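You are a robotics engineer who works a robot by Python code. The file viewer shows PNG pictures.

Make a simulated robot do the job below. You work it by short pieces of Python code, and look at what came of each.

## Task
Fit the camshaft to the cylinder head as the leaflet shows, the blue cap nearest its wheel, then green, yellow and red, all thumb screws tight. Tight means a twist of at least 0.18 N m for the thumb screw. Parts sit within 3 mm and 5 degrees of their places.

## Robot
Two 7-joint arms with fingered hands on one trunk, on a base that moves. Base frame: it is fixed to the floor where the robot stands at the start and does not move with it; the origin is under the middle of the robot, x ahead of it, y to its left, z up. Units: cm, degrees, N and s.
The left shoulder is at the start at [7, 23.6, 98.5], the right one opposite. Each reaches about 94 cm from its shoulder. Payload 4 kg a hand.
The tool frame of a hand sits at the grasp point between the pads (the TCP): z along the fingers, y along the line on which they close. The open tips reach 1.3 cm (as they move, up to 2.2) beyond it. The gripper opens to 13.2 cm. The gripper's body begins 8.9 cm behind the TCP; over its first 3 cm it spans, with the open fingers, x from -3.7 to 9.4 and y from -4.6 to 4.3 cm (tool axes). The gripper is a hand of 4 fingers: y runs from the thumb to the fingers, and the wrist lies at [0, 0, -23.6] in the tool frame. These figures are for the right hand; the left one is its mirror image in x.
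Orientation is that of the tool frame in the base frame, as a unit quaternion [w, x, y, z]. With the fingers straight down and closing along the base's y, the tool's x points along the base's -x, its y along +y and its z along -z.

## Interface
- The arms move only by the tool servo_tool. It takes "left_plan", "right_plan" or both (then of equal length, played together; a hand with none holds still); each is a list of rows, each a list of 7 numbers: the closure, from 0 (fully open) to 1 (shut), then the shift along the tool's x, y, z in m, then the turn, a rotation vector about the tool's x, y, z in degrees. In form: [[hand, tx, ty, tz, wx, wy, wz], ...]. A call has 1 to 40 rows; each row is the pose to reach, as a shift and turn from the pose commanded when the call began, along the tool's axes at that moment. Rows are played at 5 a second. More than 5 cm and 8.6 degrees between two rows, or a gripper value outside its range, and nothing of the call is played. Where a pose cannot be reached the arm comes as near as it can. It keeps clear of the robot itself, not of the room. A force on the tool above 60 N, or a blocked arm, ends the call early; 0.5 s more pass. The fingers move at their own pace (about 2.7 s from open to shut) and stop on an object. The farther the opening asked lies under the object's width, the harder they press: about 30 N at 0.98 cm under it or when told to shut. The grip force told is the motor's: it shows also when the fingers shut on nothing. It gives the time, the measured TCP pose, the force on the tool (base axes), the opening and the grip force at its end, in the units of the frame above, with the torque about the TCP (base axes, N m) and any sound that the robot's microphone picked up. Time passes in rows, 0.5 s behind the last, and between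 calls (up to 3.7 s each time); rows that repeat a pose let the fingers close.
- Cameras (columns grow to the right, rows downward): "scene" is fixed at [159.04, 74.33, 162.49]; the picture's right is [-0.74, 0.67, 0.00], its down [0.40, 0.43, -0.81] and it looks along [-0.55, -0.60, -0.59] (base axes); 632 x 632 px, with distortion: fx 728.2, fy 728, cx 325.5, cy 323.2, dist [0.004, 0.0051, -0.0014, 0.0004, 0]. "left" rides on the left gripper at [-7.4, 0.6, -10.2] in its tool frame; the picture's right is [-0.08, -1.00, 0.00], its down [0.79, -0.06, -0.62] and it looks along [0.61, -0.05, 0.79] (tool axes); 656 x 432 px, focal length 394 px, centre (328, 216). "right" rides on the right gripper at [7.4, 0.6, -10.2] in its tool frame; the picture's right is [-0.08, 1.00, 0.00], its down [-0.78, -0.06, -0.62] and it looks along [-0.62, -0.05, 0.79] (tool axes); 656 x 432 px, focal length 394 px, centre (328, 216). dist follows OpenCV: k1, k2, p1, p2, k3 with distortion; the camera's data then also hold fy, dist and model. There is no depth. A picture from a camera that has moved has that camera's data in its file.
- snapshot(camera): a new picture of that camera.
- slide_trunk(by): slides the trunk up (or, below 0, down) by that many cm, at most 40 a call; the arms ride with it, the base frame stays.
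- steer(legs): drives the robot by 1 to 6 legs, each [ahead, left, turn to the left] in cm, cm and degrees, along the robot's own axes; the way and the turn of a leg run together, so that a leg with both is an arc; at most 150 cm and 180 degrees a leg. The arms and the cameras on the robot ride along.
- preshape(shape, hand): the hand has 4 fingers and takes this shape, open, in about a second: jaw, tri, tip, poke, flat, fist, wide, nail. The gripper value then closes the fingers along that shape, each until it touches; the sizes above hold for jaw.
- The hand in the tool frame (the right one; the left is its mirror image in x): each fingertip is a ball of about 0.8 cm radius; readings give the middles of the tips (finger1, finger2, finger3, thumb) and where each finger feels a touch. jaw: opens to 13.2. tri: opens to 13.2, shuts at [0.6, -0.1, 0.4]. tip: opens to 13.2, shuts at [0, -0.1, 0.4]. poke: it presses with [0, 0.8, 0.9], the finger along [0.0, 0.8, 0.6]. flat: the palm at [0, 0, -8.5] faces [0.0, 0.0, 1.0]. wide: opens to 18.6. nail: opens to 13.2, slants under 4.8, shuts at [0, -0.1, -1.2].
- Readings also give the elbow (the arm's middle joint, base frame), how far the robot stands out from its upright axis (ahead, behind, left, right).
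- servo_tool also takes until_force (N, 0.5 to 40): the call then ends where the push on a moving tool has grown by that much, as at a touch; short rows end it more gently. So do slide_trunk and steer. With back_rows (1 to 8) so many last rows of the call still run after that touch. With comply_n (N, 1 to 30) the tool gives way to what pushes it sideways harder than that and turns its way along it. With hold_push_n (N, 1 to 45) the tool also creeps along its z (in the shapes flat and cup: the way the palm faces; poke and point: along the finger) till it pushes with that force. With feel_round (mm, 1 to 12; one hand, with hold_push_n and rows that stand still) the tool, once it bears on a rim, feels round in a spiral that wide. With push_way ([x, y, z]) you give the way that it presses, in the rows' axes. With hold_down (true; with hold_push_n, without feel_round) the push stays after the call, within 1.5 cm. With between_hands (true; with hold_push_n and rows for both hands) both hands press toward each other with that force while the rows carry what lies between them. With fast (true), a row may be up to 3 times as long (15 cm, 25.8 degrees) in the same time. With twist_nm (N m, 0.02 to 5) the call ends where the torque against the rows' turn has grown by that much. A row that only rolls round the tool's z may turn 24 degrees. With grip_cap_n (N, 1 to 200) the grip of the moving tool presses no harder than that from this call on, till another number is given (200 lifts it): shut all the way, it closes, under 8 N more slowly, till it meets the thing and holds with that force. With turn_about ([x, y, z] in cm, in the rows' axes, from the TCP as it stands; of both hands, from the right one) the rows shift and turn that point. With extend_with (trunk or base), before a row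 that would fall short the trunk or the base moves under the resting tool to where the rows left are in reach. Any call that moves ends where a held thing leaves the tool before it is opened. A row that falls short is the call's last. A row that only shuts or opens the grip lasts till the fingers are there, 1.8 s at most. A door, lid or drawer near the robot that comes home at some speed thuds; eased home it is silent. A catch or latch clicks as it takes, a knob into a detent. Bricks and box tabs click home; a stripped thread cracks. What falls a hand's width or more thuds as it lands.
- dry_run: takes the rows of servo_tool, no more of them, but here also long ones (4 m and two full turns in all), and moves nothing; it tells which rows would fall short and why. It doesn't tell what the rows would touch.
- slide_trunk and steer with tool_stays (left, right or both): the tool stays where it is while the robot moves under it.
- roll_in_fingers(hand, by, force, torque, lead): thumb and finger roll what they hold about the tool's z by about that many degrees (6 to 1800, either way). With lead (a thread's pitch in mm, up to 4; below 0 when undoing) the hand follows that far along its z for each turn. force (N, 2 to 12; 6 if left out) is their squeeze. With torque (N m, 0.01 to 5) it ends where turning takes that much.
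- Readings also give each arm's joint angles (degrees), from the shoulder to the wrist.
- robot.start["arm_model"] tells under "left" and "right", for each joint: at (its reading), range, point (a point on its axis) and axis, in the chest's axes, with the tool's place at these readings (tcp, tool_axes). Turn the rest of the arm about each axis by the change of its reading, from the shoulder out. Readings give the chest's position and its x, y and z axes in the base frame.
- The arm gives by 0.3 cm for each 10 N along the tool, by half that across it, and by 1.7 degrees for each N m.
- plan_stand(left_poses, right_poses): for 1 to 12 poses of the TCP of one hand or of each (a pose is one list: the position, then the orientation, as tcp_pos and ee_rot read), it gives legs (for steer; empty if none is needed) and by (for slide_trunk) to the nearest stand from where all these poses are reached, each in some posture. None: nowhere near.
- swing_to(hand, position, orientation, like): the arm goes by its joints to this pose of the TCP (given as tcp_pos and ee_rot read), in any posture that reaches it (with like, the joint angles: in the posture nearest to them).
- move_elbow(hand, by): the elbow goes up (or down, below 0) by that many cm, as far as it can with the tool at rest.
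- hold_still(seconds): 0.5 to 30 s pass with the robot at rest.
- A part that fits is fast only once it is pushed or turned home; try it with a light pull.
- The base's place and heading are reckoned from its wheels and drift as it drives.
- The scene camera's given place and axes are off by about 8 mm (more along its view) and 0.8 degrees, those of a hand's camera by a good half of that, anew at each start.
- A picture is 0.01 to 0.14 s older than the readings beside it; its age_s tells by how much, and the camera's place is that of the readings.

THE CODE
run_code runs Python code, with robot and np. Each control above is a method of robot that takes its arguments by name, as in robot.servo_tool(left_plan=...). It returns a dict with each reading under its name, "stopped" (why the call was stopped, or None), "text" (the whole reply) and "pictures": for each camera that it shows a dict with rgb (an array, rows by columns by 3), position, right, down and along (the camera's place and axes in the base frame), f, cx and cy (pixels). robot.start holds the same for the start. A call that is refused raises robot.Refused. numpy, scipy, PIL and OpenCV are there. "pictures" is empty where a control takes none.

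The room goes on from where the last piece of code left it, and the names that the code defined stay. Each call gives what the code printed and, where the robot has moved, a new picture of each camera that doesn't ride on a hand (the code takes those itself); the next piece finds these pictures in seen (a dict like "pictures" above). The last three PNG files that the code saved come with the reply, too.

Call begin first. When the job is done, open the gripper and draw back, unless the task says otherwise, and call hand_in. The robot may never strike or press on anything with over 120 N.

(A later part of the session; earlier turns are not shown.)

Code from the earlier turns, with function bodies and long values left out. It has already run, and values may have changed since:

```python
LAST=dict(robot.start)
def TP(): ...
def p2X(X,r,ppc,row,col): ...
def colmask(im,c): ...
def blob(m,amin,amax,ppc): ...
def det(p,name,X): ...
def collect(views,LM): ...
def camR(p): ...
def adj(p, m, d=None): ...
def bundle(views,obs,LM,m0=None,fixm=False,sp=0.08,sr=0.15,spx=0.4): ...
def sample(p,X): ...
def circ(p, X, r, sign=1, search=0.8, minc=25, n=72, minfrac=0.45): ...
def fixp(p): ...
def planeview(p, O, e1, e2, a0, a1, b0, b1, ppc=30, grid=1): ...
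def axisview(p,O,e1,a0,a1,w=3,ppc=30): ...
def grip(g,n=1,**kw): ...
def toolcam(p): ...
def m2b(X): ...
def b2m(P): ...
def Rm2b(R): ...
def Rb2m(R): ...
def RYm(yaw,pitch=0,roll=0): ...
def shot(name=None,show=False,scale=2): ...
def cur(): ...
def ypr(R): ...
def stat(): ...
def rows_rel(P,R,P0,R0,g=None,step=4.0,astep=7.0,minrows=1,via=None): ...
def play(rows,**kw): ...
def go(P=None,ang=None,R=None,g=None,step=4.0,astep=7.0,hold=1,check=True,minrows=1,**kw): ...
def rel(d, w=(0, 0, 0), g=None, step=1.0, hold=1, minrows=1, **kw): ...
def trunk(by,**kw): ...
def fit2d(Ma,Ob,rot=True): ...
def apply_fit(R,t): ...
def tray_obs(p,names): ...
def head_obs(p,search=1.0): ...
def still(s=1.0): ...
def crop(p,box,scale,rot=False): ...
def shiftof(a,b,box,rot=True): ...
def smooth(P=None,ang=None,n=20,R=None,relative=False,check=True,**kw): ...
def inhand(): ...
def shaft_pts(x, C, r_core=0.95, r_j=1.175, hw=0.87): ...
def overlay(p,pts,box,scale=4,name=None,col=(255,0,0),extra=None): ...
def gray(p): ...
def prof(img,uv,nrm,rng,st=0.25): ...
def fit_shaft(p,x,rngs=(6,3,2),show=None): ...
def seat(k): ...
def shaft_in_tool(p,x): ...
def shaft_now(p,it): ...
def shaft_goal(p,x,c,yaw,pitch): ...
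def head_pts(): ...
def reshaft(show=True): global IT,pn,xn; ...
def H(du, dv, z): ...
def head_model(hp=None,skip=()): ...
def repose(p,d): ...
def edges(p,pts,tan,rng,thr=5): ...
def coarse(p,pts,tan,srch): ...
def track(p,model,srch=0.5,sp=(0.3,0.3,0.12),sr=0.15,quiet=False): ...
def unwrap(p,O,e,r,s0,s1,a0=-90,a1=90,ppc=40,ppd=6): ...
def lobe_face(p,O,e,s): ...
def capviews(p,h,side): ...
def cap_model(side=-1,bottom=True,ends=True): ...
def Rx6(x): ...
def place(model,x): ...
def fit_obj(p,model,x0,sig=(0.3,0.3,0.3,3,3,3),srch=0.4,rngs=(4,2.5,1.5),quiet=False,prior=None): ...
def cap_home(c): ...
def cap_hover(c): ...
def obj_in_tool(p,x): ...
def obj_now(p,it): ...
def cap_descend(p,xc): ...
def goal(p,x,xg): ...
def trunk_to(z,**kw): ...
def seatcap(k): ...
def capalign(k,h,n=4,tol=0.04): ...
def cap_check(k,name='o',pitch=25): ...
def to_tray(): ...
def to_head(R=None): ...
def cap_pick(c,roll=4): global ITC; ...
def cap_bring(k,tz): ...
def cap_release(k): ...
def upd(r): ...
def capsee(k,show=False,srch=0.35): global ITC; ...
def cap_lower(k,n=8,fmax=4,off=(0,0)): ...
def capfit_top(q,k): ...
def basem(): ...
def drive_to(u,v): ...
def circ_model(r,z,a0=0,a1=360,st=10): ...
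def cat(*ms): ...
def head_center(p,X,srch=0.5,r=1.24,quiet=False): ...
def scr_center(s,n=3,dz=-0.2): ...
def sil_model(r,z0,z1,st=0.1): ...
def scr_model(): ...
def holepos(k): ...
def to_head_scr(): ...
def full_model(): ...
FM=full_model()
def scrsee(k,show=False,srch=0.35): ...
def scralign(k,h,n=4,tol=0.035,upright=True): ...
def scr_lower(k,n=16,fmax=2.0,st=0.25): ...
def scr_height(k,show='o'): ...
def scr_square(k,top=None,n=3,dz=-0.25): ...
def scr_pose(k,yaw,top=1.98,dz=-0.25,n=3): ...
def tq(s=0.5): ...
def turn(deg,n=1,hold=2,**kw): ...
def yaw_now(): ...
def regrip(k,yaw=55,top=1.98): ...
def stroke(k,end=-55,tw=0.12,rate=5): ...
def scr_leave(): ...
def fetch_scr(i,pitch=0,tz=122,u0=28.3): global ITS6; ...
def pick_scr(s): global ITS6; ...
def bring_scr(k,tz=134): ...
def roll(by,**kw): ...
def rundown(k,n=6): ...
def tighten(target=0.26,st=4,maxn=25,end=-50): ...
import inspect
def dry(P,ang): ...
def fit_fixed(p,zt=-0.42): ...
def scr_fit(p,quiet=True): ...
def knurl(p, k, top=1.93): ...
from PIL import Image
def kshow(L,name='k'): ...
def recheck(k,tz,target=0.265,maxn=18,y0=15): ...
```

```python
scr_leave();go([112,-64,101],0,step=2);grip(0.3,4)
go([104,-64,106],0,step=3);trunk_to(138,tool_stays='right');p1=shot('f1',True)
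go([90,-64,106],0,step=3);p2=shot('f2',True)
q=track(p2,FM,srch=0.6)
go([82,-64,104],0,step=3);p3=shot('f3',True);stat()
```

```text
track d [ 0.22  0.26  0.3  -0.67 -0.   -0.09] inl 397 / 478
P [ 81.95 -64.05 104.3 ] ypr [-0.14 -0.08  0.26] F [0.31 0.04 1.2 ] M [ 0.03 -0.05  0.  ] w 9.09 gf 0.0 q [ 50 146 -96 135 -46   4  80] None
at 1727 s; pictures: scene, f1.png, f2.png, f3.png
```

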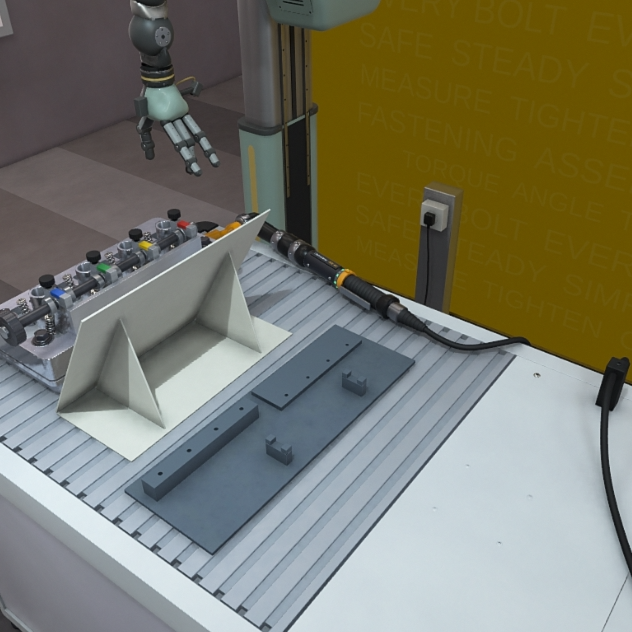

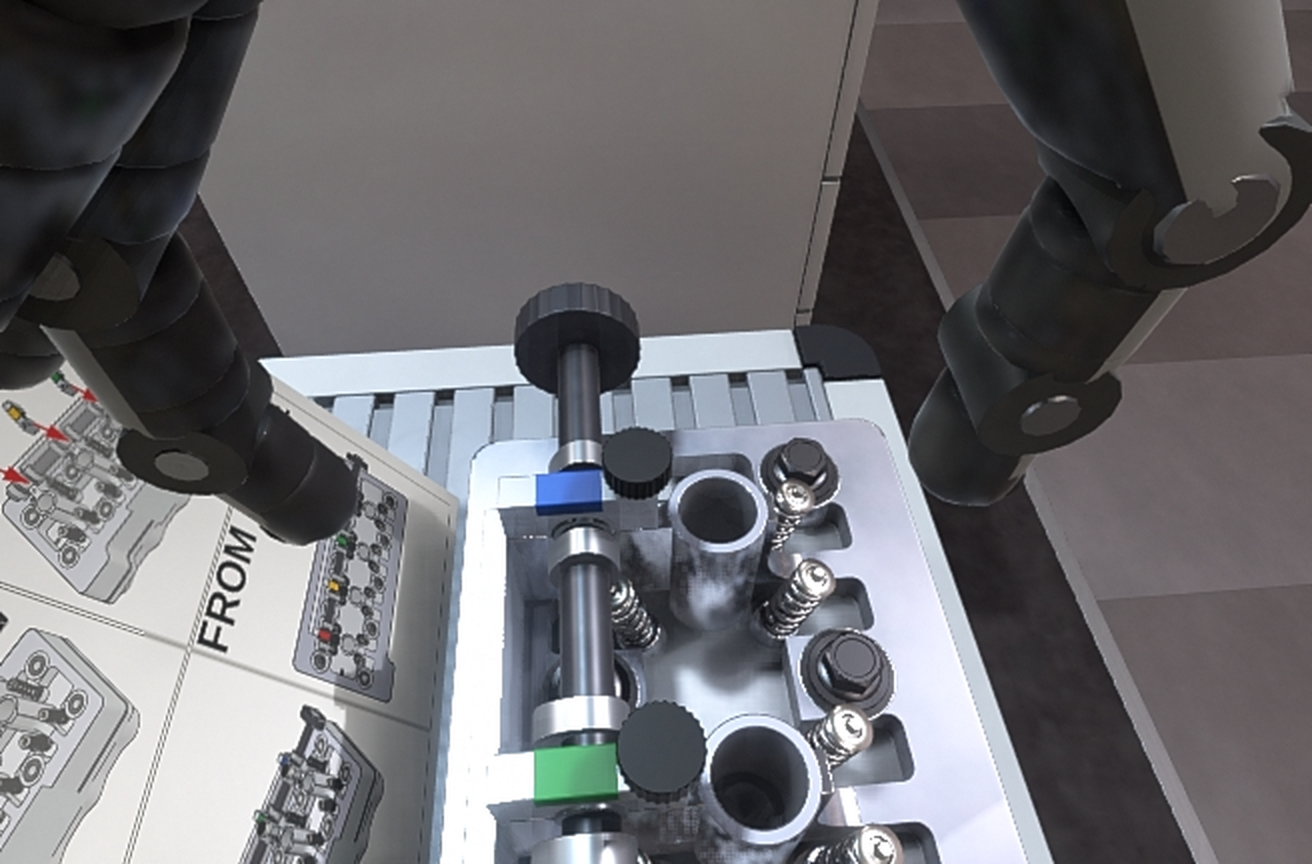

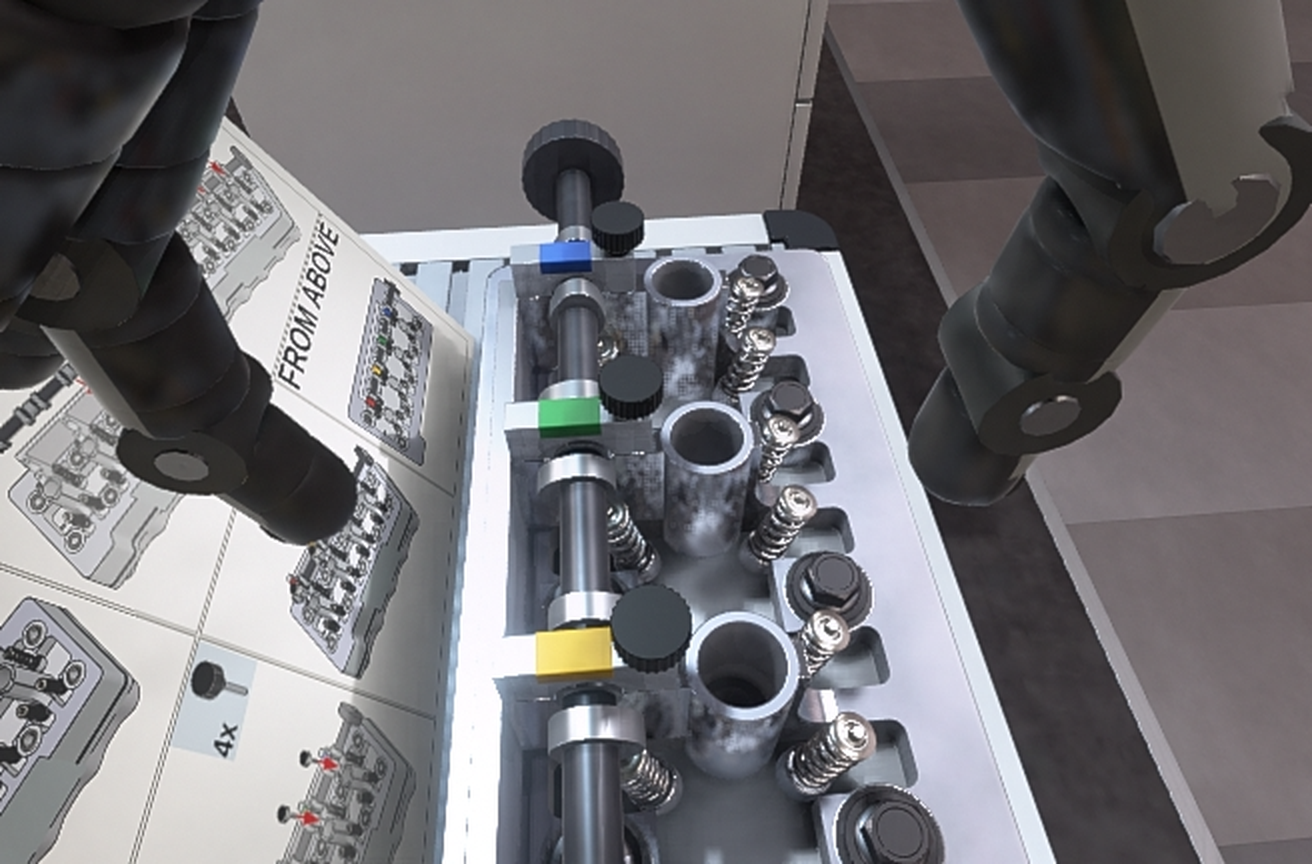

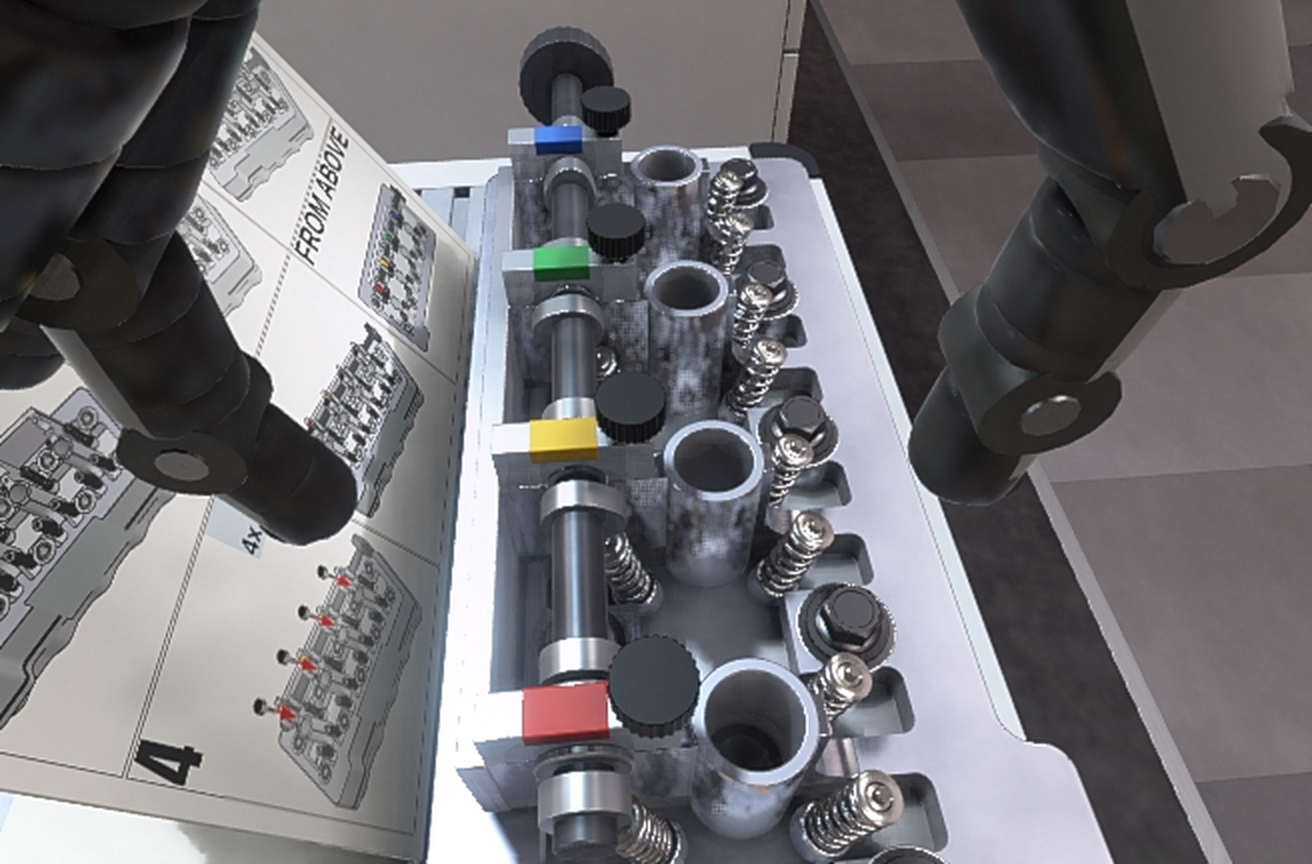

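```python
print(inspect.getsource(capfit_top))
for p,ks in ((p1,(3,2)),(p2,(2,1)),(p3,(1,0))):
    q=track(p,FM,srch=0.6,quiet=True)
    for k in ks:
        try: print(k,capfit_top(q,k),seatcap(k))
        except Exception as e: print(k,e)
go([92,-66,108],0,step=3);trunk_to(150);grip(0.0,5);stat()
print(LAST['right_touch'] if 'right_touch' in LAST else 'no touch')
```

```text
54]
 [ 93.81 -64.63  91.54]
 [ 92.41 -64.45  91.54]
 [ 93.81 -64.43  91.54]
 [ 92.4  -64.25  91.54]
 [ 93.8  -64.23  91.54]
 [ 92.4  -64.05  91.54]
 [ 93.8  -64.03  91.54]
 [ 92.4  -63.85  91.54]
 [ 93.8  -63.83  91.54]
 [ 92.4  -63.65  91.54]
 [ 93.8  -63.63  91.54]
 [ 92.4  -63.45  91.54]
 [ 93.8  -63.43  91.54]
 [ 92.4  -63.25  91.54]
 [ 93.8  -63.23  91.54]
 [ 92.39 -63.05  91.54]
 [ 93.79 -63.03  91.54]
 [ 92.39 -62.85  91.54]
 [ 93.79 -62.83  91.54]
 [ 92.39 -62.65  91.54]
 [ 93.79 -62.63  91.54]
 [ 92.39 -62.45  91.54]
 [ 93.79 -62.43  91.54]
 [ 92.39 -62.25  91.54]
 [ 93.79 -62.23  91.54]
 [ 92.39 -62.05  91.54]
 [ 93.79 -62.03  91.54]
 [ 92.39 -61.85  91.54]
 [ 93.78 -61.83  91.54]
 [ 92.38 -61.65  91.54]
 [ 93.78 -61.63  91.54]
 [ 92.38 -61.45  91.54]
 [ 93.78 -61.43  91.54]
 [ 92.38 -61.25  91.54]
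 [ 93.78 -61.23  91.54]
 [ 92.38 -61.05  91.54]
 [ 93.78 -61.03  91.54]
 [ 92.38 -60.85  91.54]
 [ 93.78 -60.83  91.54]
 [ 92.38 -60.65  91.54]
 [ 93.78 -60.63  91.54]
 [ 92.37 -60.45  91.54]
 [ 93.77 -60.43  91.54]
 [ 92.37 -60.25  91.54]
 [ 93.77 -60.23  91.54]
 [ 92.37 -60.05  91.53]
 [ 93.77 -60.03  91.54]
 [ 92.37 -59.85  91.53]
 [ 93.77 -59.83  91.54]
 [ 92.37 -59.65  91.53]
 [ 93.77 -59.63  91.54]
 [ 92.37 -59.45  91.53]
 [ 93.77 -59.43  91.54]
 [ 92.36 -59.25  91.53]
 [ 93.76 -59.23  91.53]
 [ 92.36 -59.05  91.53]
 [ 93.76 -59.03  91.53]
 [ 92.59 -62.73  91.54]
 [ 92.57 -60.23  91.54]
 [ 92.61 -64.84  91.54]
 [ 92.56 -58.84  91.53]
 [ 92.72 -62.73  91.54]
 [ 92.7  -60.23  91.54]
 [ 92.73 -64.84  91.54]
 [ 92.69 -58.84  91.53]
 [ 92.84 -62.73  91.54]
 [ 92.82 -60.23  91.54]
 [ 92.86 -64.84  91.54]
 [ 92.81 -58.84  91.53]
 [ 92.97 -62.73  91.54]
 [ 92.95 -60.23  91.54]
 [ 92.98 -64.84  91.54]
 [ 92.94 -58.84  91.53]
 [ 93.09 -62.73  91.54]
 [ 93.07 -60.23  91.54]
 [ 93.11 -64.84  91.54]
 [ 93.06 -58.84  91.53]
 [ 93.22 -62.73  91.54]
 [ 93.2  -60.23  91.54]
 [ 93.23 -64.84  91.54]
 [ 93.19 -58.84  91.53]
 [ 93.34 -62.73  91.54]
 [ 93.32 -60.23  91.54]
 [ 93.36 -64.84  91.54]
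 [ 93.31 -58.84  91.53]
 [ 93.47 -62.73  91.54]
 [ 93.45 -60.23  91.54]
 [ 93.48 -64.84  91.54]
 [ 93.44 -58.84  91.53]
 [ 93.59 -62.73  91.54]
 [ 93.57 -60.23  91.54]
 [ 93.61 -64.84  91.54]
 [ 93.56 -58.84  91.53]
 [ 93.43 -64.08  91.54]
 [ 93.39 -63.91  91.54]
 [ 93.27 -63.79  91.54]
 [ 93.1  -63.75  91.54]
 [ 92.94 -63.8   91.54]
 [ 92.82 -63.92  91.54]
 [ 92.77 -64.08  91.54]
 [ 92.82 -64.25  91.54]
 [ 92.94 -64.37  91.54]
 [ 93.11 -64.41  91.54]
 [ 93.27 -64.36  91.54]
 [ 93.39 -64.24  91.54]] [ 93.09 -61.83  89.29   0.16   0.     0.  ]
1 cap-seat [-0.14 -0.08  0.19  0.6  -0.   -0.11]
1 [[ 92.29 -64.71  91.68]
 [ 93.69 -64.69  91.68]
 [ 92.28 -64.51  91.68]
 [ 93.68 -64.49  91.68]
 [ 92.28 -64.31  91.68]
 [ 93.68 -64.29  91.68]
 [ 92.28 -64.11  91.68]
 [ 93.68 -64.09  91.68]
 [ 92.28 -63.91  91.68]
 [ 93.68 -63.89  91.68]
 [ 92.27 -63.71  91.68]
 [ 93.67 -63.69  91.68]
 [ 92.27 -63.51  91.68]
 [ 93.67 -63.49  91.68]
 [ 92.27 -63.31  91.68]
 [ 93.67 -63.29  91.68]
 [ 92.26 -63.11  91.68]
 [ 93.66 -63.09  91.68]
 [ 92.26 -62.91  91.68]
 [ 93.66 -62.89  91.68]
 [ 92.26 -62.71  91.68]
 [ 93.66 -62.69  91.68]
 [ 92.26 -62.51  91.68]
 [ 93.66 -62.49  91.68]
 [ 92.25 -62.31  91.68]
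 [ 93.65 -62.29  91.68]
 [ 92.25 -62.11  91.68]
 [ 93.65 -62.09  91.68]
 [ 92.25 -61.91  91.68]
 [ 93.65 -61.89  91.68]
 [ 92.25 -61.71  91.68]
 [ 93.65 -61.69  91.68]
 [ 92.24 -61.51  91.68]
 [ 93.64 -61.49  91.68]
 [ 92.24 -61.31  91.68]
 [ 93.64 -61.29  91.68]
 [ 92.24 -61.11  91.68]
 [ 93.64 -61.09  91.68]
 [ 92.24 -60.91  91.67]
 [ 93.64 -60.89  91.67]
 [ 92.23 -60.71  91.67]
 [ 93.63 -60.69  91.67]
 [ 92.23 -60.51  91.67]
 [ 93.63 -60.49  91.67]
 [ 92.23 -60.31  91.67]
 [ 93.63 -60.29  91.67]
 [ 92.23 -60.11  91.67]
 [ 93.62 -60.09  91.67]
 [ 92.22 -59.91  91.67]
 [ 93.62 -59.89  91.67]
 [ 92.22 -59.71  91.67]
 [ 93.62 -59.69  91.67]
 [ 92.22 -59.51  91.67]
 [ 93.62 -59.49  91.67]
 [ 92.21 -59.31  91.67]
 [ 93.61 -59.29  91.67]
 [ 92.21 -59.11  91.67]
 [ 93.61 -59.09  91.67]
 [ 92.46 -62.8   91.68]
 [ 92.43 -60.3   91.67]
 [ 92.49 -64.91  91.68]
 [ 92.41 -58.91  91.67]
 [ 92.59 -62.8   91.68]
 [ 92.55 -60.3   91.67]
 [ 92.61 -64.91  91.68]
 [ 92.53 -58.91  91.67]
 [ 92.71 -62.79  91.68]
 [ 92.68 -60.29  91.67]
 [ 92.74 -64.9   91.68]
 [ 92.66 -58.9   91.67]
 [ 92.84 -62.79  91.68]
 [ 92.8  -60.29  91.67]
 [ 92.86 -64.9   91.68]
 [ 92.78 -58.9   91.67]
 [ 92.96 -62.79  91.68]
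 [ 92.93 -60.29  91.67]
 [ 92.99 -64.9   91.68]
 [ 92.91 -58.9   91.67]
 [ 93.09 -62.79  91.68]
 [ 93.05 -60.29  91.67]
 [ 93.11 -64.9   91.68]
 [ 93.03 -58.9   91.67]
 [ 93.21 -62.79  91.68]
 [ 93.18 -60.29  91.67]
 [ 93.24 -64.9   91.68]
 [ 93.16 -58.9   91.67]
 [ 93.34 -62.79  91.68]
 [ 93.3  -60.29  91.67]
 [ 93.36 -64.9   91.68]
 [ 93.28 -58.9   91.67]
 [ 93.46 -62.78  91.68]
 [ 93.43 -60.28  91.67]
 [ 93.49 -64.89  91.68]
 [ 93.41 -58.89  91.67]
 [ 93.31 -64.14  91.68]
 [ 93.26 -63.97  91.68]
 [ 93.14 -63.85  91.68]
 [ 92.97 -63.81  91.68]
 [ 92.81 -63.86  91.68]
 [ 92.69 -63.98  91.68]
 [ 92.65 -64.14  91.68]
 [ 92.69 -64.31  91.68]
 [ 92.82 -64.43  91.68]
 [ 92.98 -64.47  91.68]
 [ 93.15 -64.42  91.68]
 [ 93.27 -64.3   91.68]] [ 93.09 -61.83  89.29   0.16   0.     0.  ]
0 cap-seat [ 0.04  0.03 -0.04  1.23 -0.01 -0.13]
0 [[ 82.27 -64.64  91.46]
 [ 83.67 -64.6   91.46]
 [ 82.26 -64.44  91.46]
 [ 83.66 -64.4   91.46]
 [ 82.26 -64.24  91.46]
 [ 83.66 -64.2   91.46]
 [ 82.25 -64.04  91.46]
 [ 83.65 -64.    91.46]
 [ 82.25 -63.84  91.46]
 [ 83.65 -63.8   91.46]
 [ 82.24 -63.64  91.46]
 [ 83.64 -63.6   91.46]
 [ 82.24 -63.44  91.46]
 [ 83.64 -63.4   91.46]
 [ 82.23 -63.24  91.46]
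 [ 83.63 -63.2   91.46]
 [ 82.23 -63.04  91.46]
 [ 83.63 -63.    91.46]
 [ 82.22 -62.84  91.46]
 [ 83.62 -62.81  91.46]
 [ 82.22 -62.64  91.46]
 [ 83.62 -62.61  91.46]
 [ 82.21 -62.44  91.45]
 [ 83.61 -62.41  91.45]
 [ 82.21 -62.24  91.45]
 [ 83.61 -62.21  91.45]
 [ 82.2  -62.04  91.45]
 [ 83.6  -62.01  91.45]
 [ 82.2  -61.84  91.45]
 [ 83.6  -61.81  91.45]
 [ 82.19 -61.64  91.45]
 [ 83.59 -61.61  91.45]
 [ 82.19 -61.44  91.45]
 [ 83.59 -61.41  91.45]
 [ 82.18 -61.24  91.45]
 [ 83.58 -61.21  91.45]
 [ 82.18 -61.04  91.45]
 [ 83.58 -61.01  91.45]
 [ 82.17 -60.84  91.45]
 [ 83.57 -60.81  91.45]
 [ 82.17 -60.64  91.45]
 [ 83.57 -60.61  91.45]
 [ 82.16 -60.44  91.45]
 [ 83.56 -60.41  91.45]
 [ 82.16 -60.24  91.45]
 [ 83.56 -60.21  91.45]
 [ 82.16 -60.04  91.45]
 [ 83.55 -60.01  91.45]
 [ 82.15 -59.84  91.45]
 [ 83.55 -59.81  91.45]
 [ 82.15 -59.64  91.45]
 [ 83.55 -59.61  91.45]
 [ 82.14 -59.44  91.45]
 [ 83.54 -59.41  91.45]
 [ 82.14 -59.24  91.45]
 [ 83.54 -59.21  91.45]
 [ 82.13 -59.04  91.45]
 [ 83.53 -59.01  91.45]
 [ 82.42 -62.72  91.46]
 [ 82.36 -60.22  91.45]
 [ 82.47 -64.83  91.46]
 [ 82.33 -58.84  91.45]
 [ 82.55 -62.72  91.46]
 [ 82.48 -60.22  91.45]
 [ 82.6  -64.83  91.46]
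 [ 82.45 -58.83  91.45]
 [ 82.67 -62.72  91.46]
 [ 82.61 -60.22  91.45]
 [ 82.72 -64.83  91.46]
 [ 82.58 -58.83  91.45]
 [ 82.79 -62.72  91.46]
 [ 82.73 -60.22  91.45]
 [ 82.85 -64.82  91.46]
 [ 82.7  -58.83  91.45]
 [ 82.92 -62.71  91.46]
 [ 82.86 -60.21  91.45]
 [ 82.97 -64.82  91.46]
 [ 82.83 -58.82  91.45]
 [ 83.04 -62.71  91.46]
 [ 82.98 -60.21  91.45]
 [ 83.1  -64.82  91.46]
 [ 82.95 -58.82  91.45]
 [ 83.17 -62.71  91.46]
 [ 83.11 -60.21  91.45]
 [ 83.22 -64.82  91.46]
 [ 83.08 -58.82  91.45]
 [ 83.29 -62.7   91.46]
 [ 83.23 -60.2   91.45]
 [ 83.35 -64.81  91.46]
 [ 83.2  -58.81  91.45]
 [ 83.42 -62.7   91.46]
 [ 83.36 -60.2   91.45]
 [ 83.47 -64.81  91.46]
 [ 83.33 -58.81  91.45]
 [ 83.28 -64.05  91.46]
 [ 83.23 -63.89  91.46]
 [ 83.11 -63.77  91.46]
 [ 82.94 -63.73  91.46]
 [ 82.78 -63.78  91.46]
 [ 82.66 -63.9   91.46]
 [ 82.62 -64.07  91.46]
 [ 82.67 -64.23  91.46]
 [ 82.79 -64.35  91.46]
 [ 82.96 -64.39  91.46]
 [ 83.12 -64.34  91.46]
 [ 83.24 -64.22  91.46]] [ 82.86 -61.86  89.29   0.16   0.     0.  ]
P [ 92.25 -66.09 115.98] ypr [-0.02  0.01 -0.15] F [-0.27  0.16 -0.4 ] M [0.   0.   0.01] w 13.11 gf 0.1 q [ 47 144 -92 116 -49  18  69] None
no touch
at 1732 s; pictures: scene
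```

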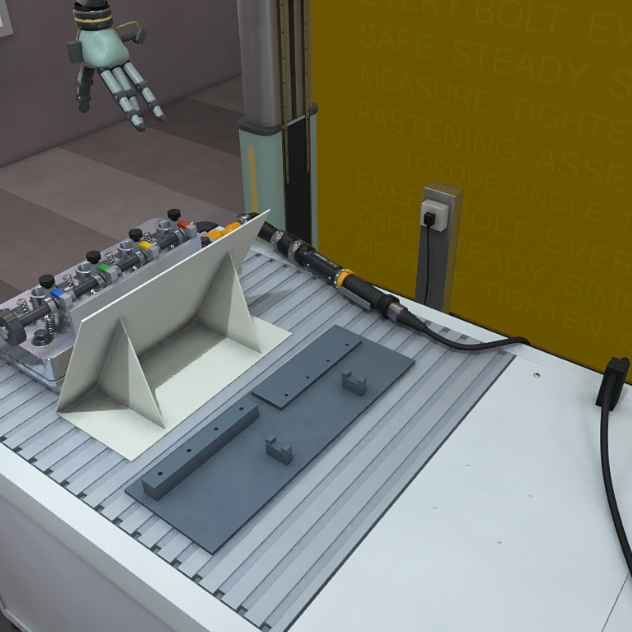

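```python
for p,ks in ((p1,(3,2)),(p2,(3,2,1)),(p3,(1,0))):
    q=track(p,FM,srch=0.6,quiet=True)
    for k in ks: _=capfit_top(q,k)
a=robot.start['pictures']['scene']['rgb'];b=seen['scene']['rgb']
Image.fromarray(np.hstack([a,b]).astype(np.uint8)).save('cmp.png')
```

```text
3 cap-seat [ 0.02  0.02 -0.01  0.37 -0.01 -0.3 ]
2 cap-seat [ 0.09  0.01 -0.25  0.56 -0.   -0.07]
3 cap-seat [-0.    0.04  0.03  1.05 -0.09 -0.28]
2 cap-seat [-0.16 -0.19  0.22 -2.03 -0.02 -3.8 ]
1 cap-seat [-0.   -0.01  0.05  0.31 -0.04 -0.07]
1 cap-seat [-0.14 -0.08  0.19  0.6  -0.   -0.11]
0 cap-seat [ 0.04  0.03 -0.04  1.23 -0.01 -0.13]
at 1732 s; pictures: cmp.png
```

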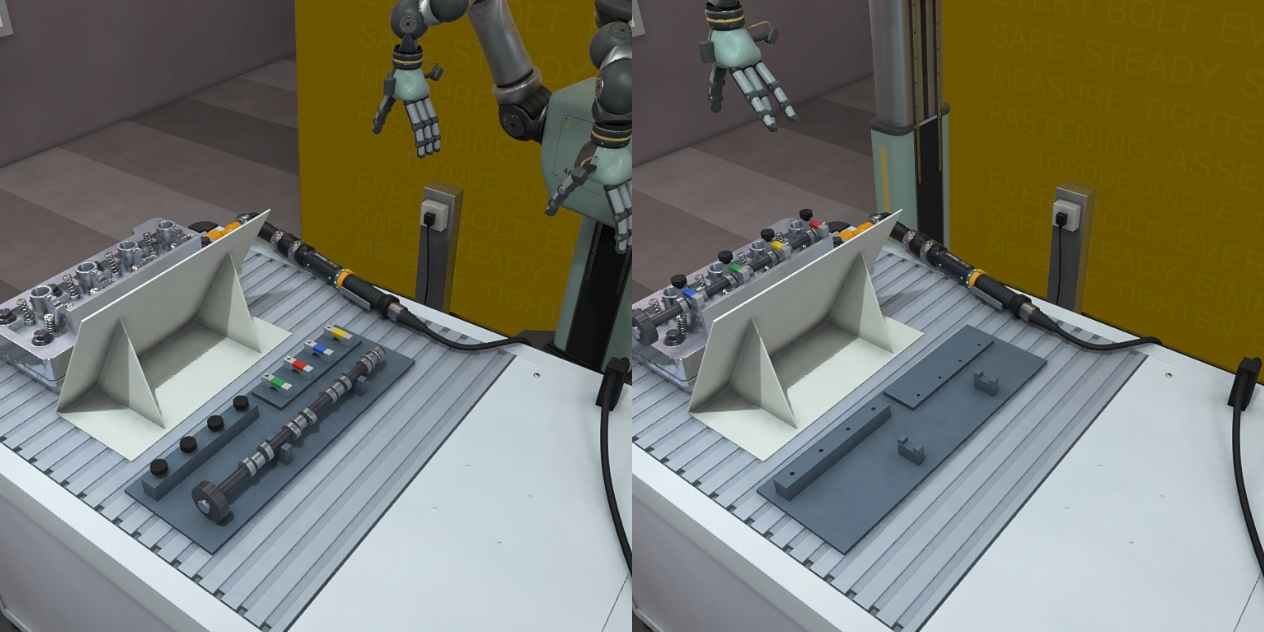

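Request:
hand_in()

```text
Handed in.
```

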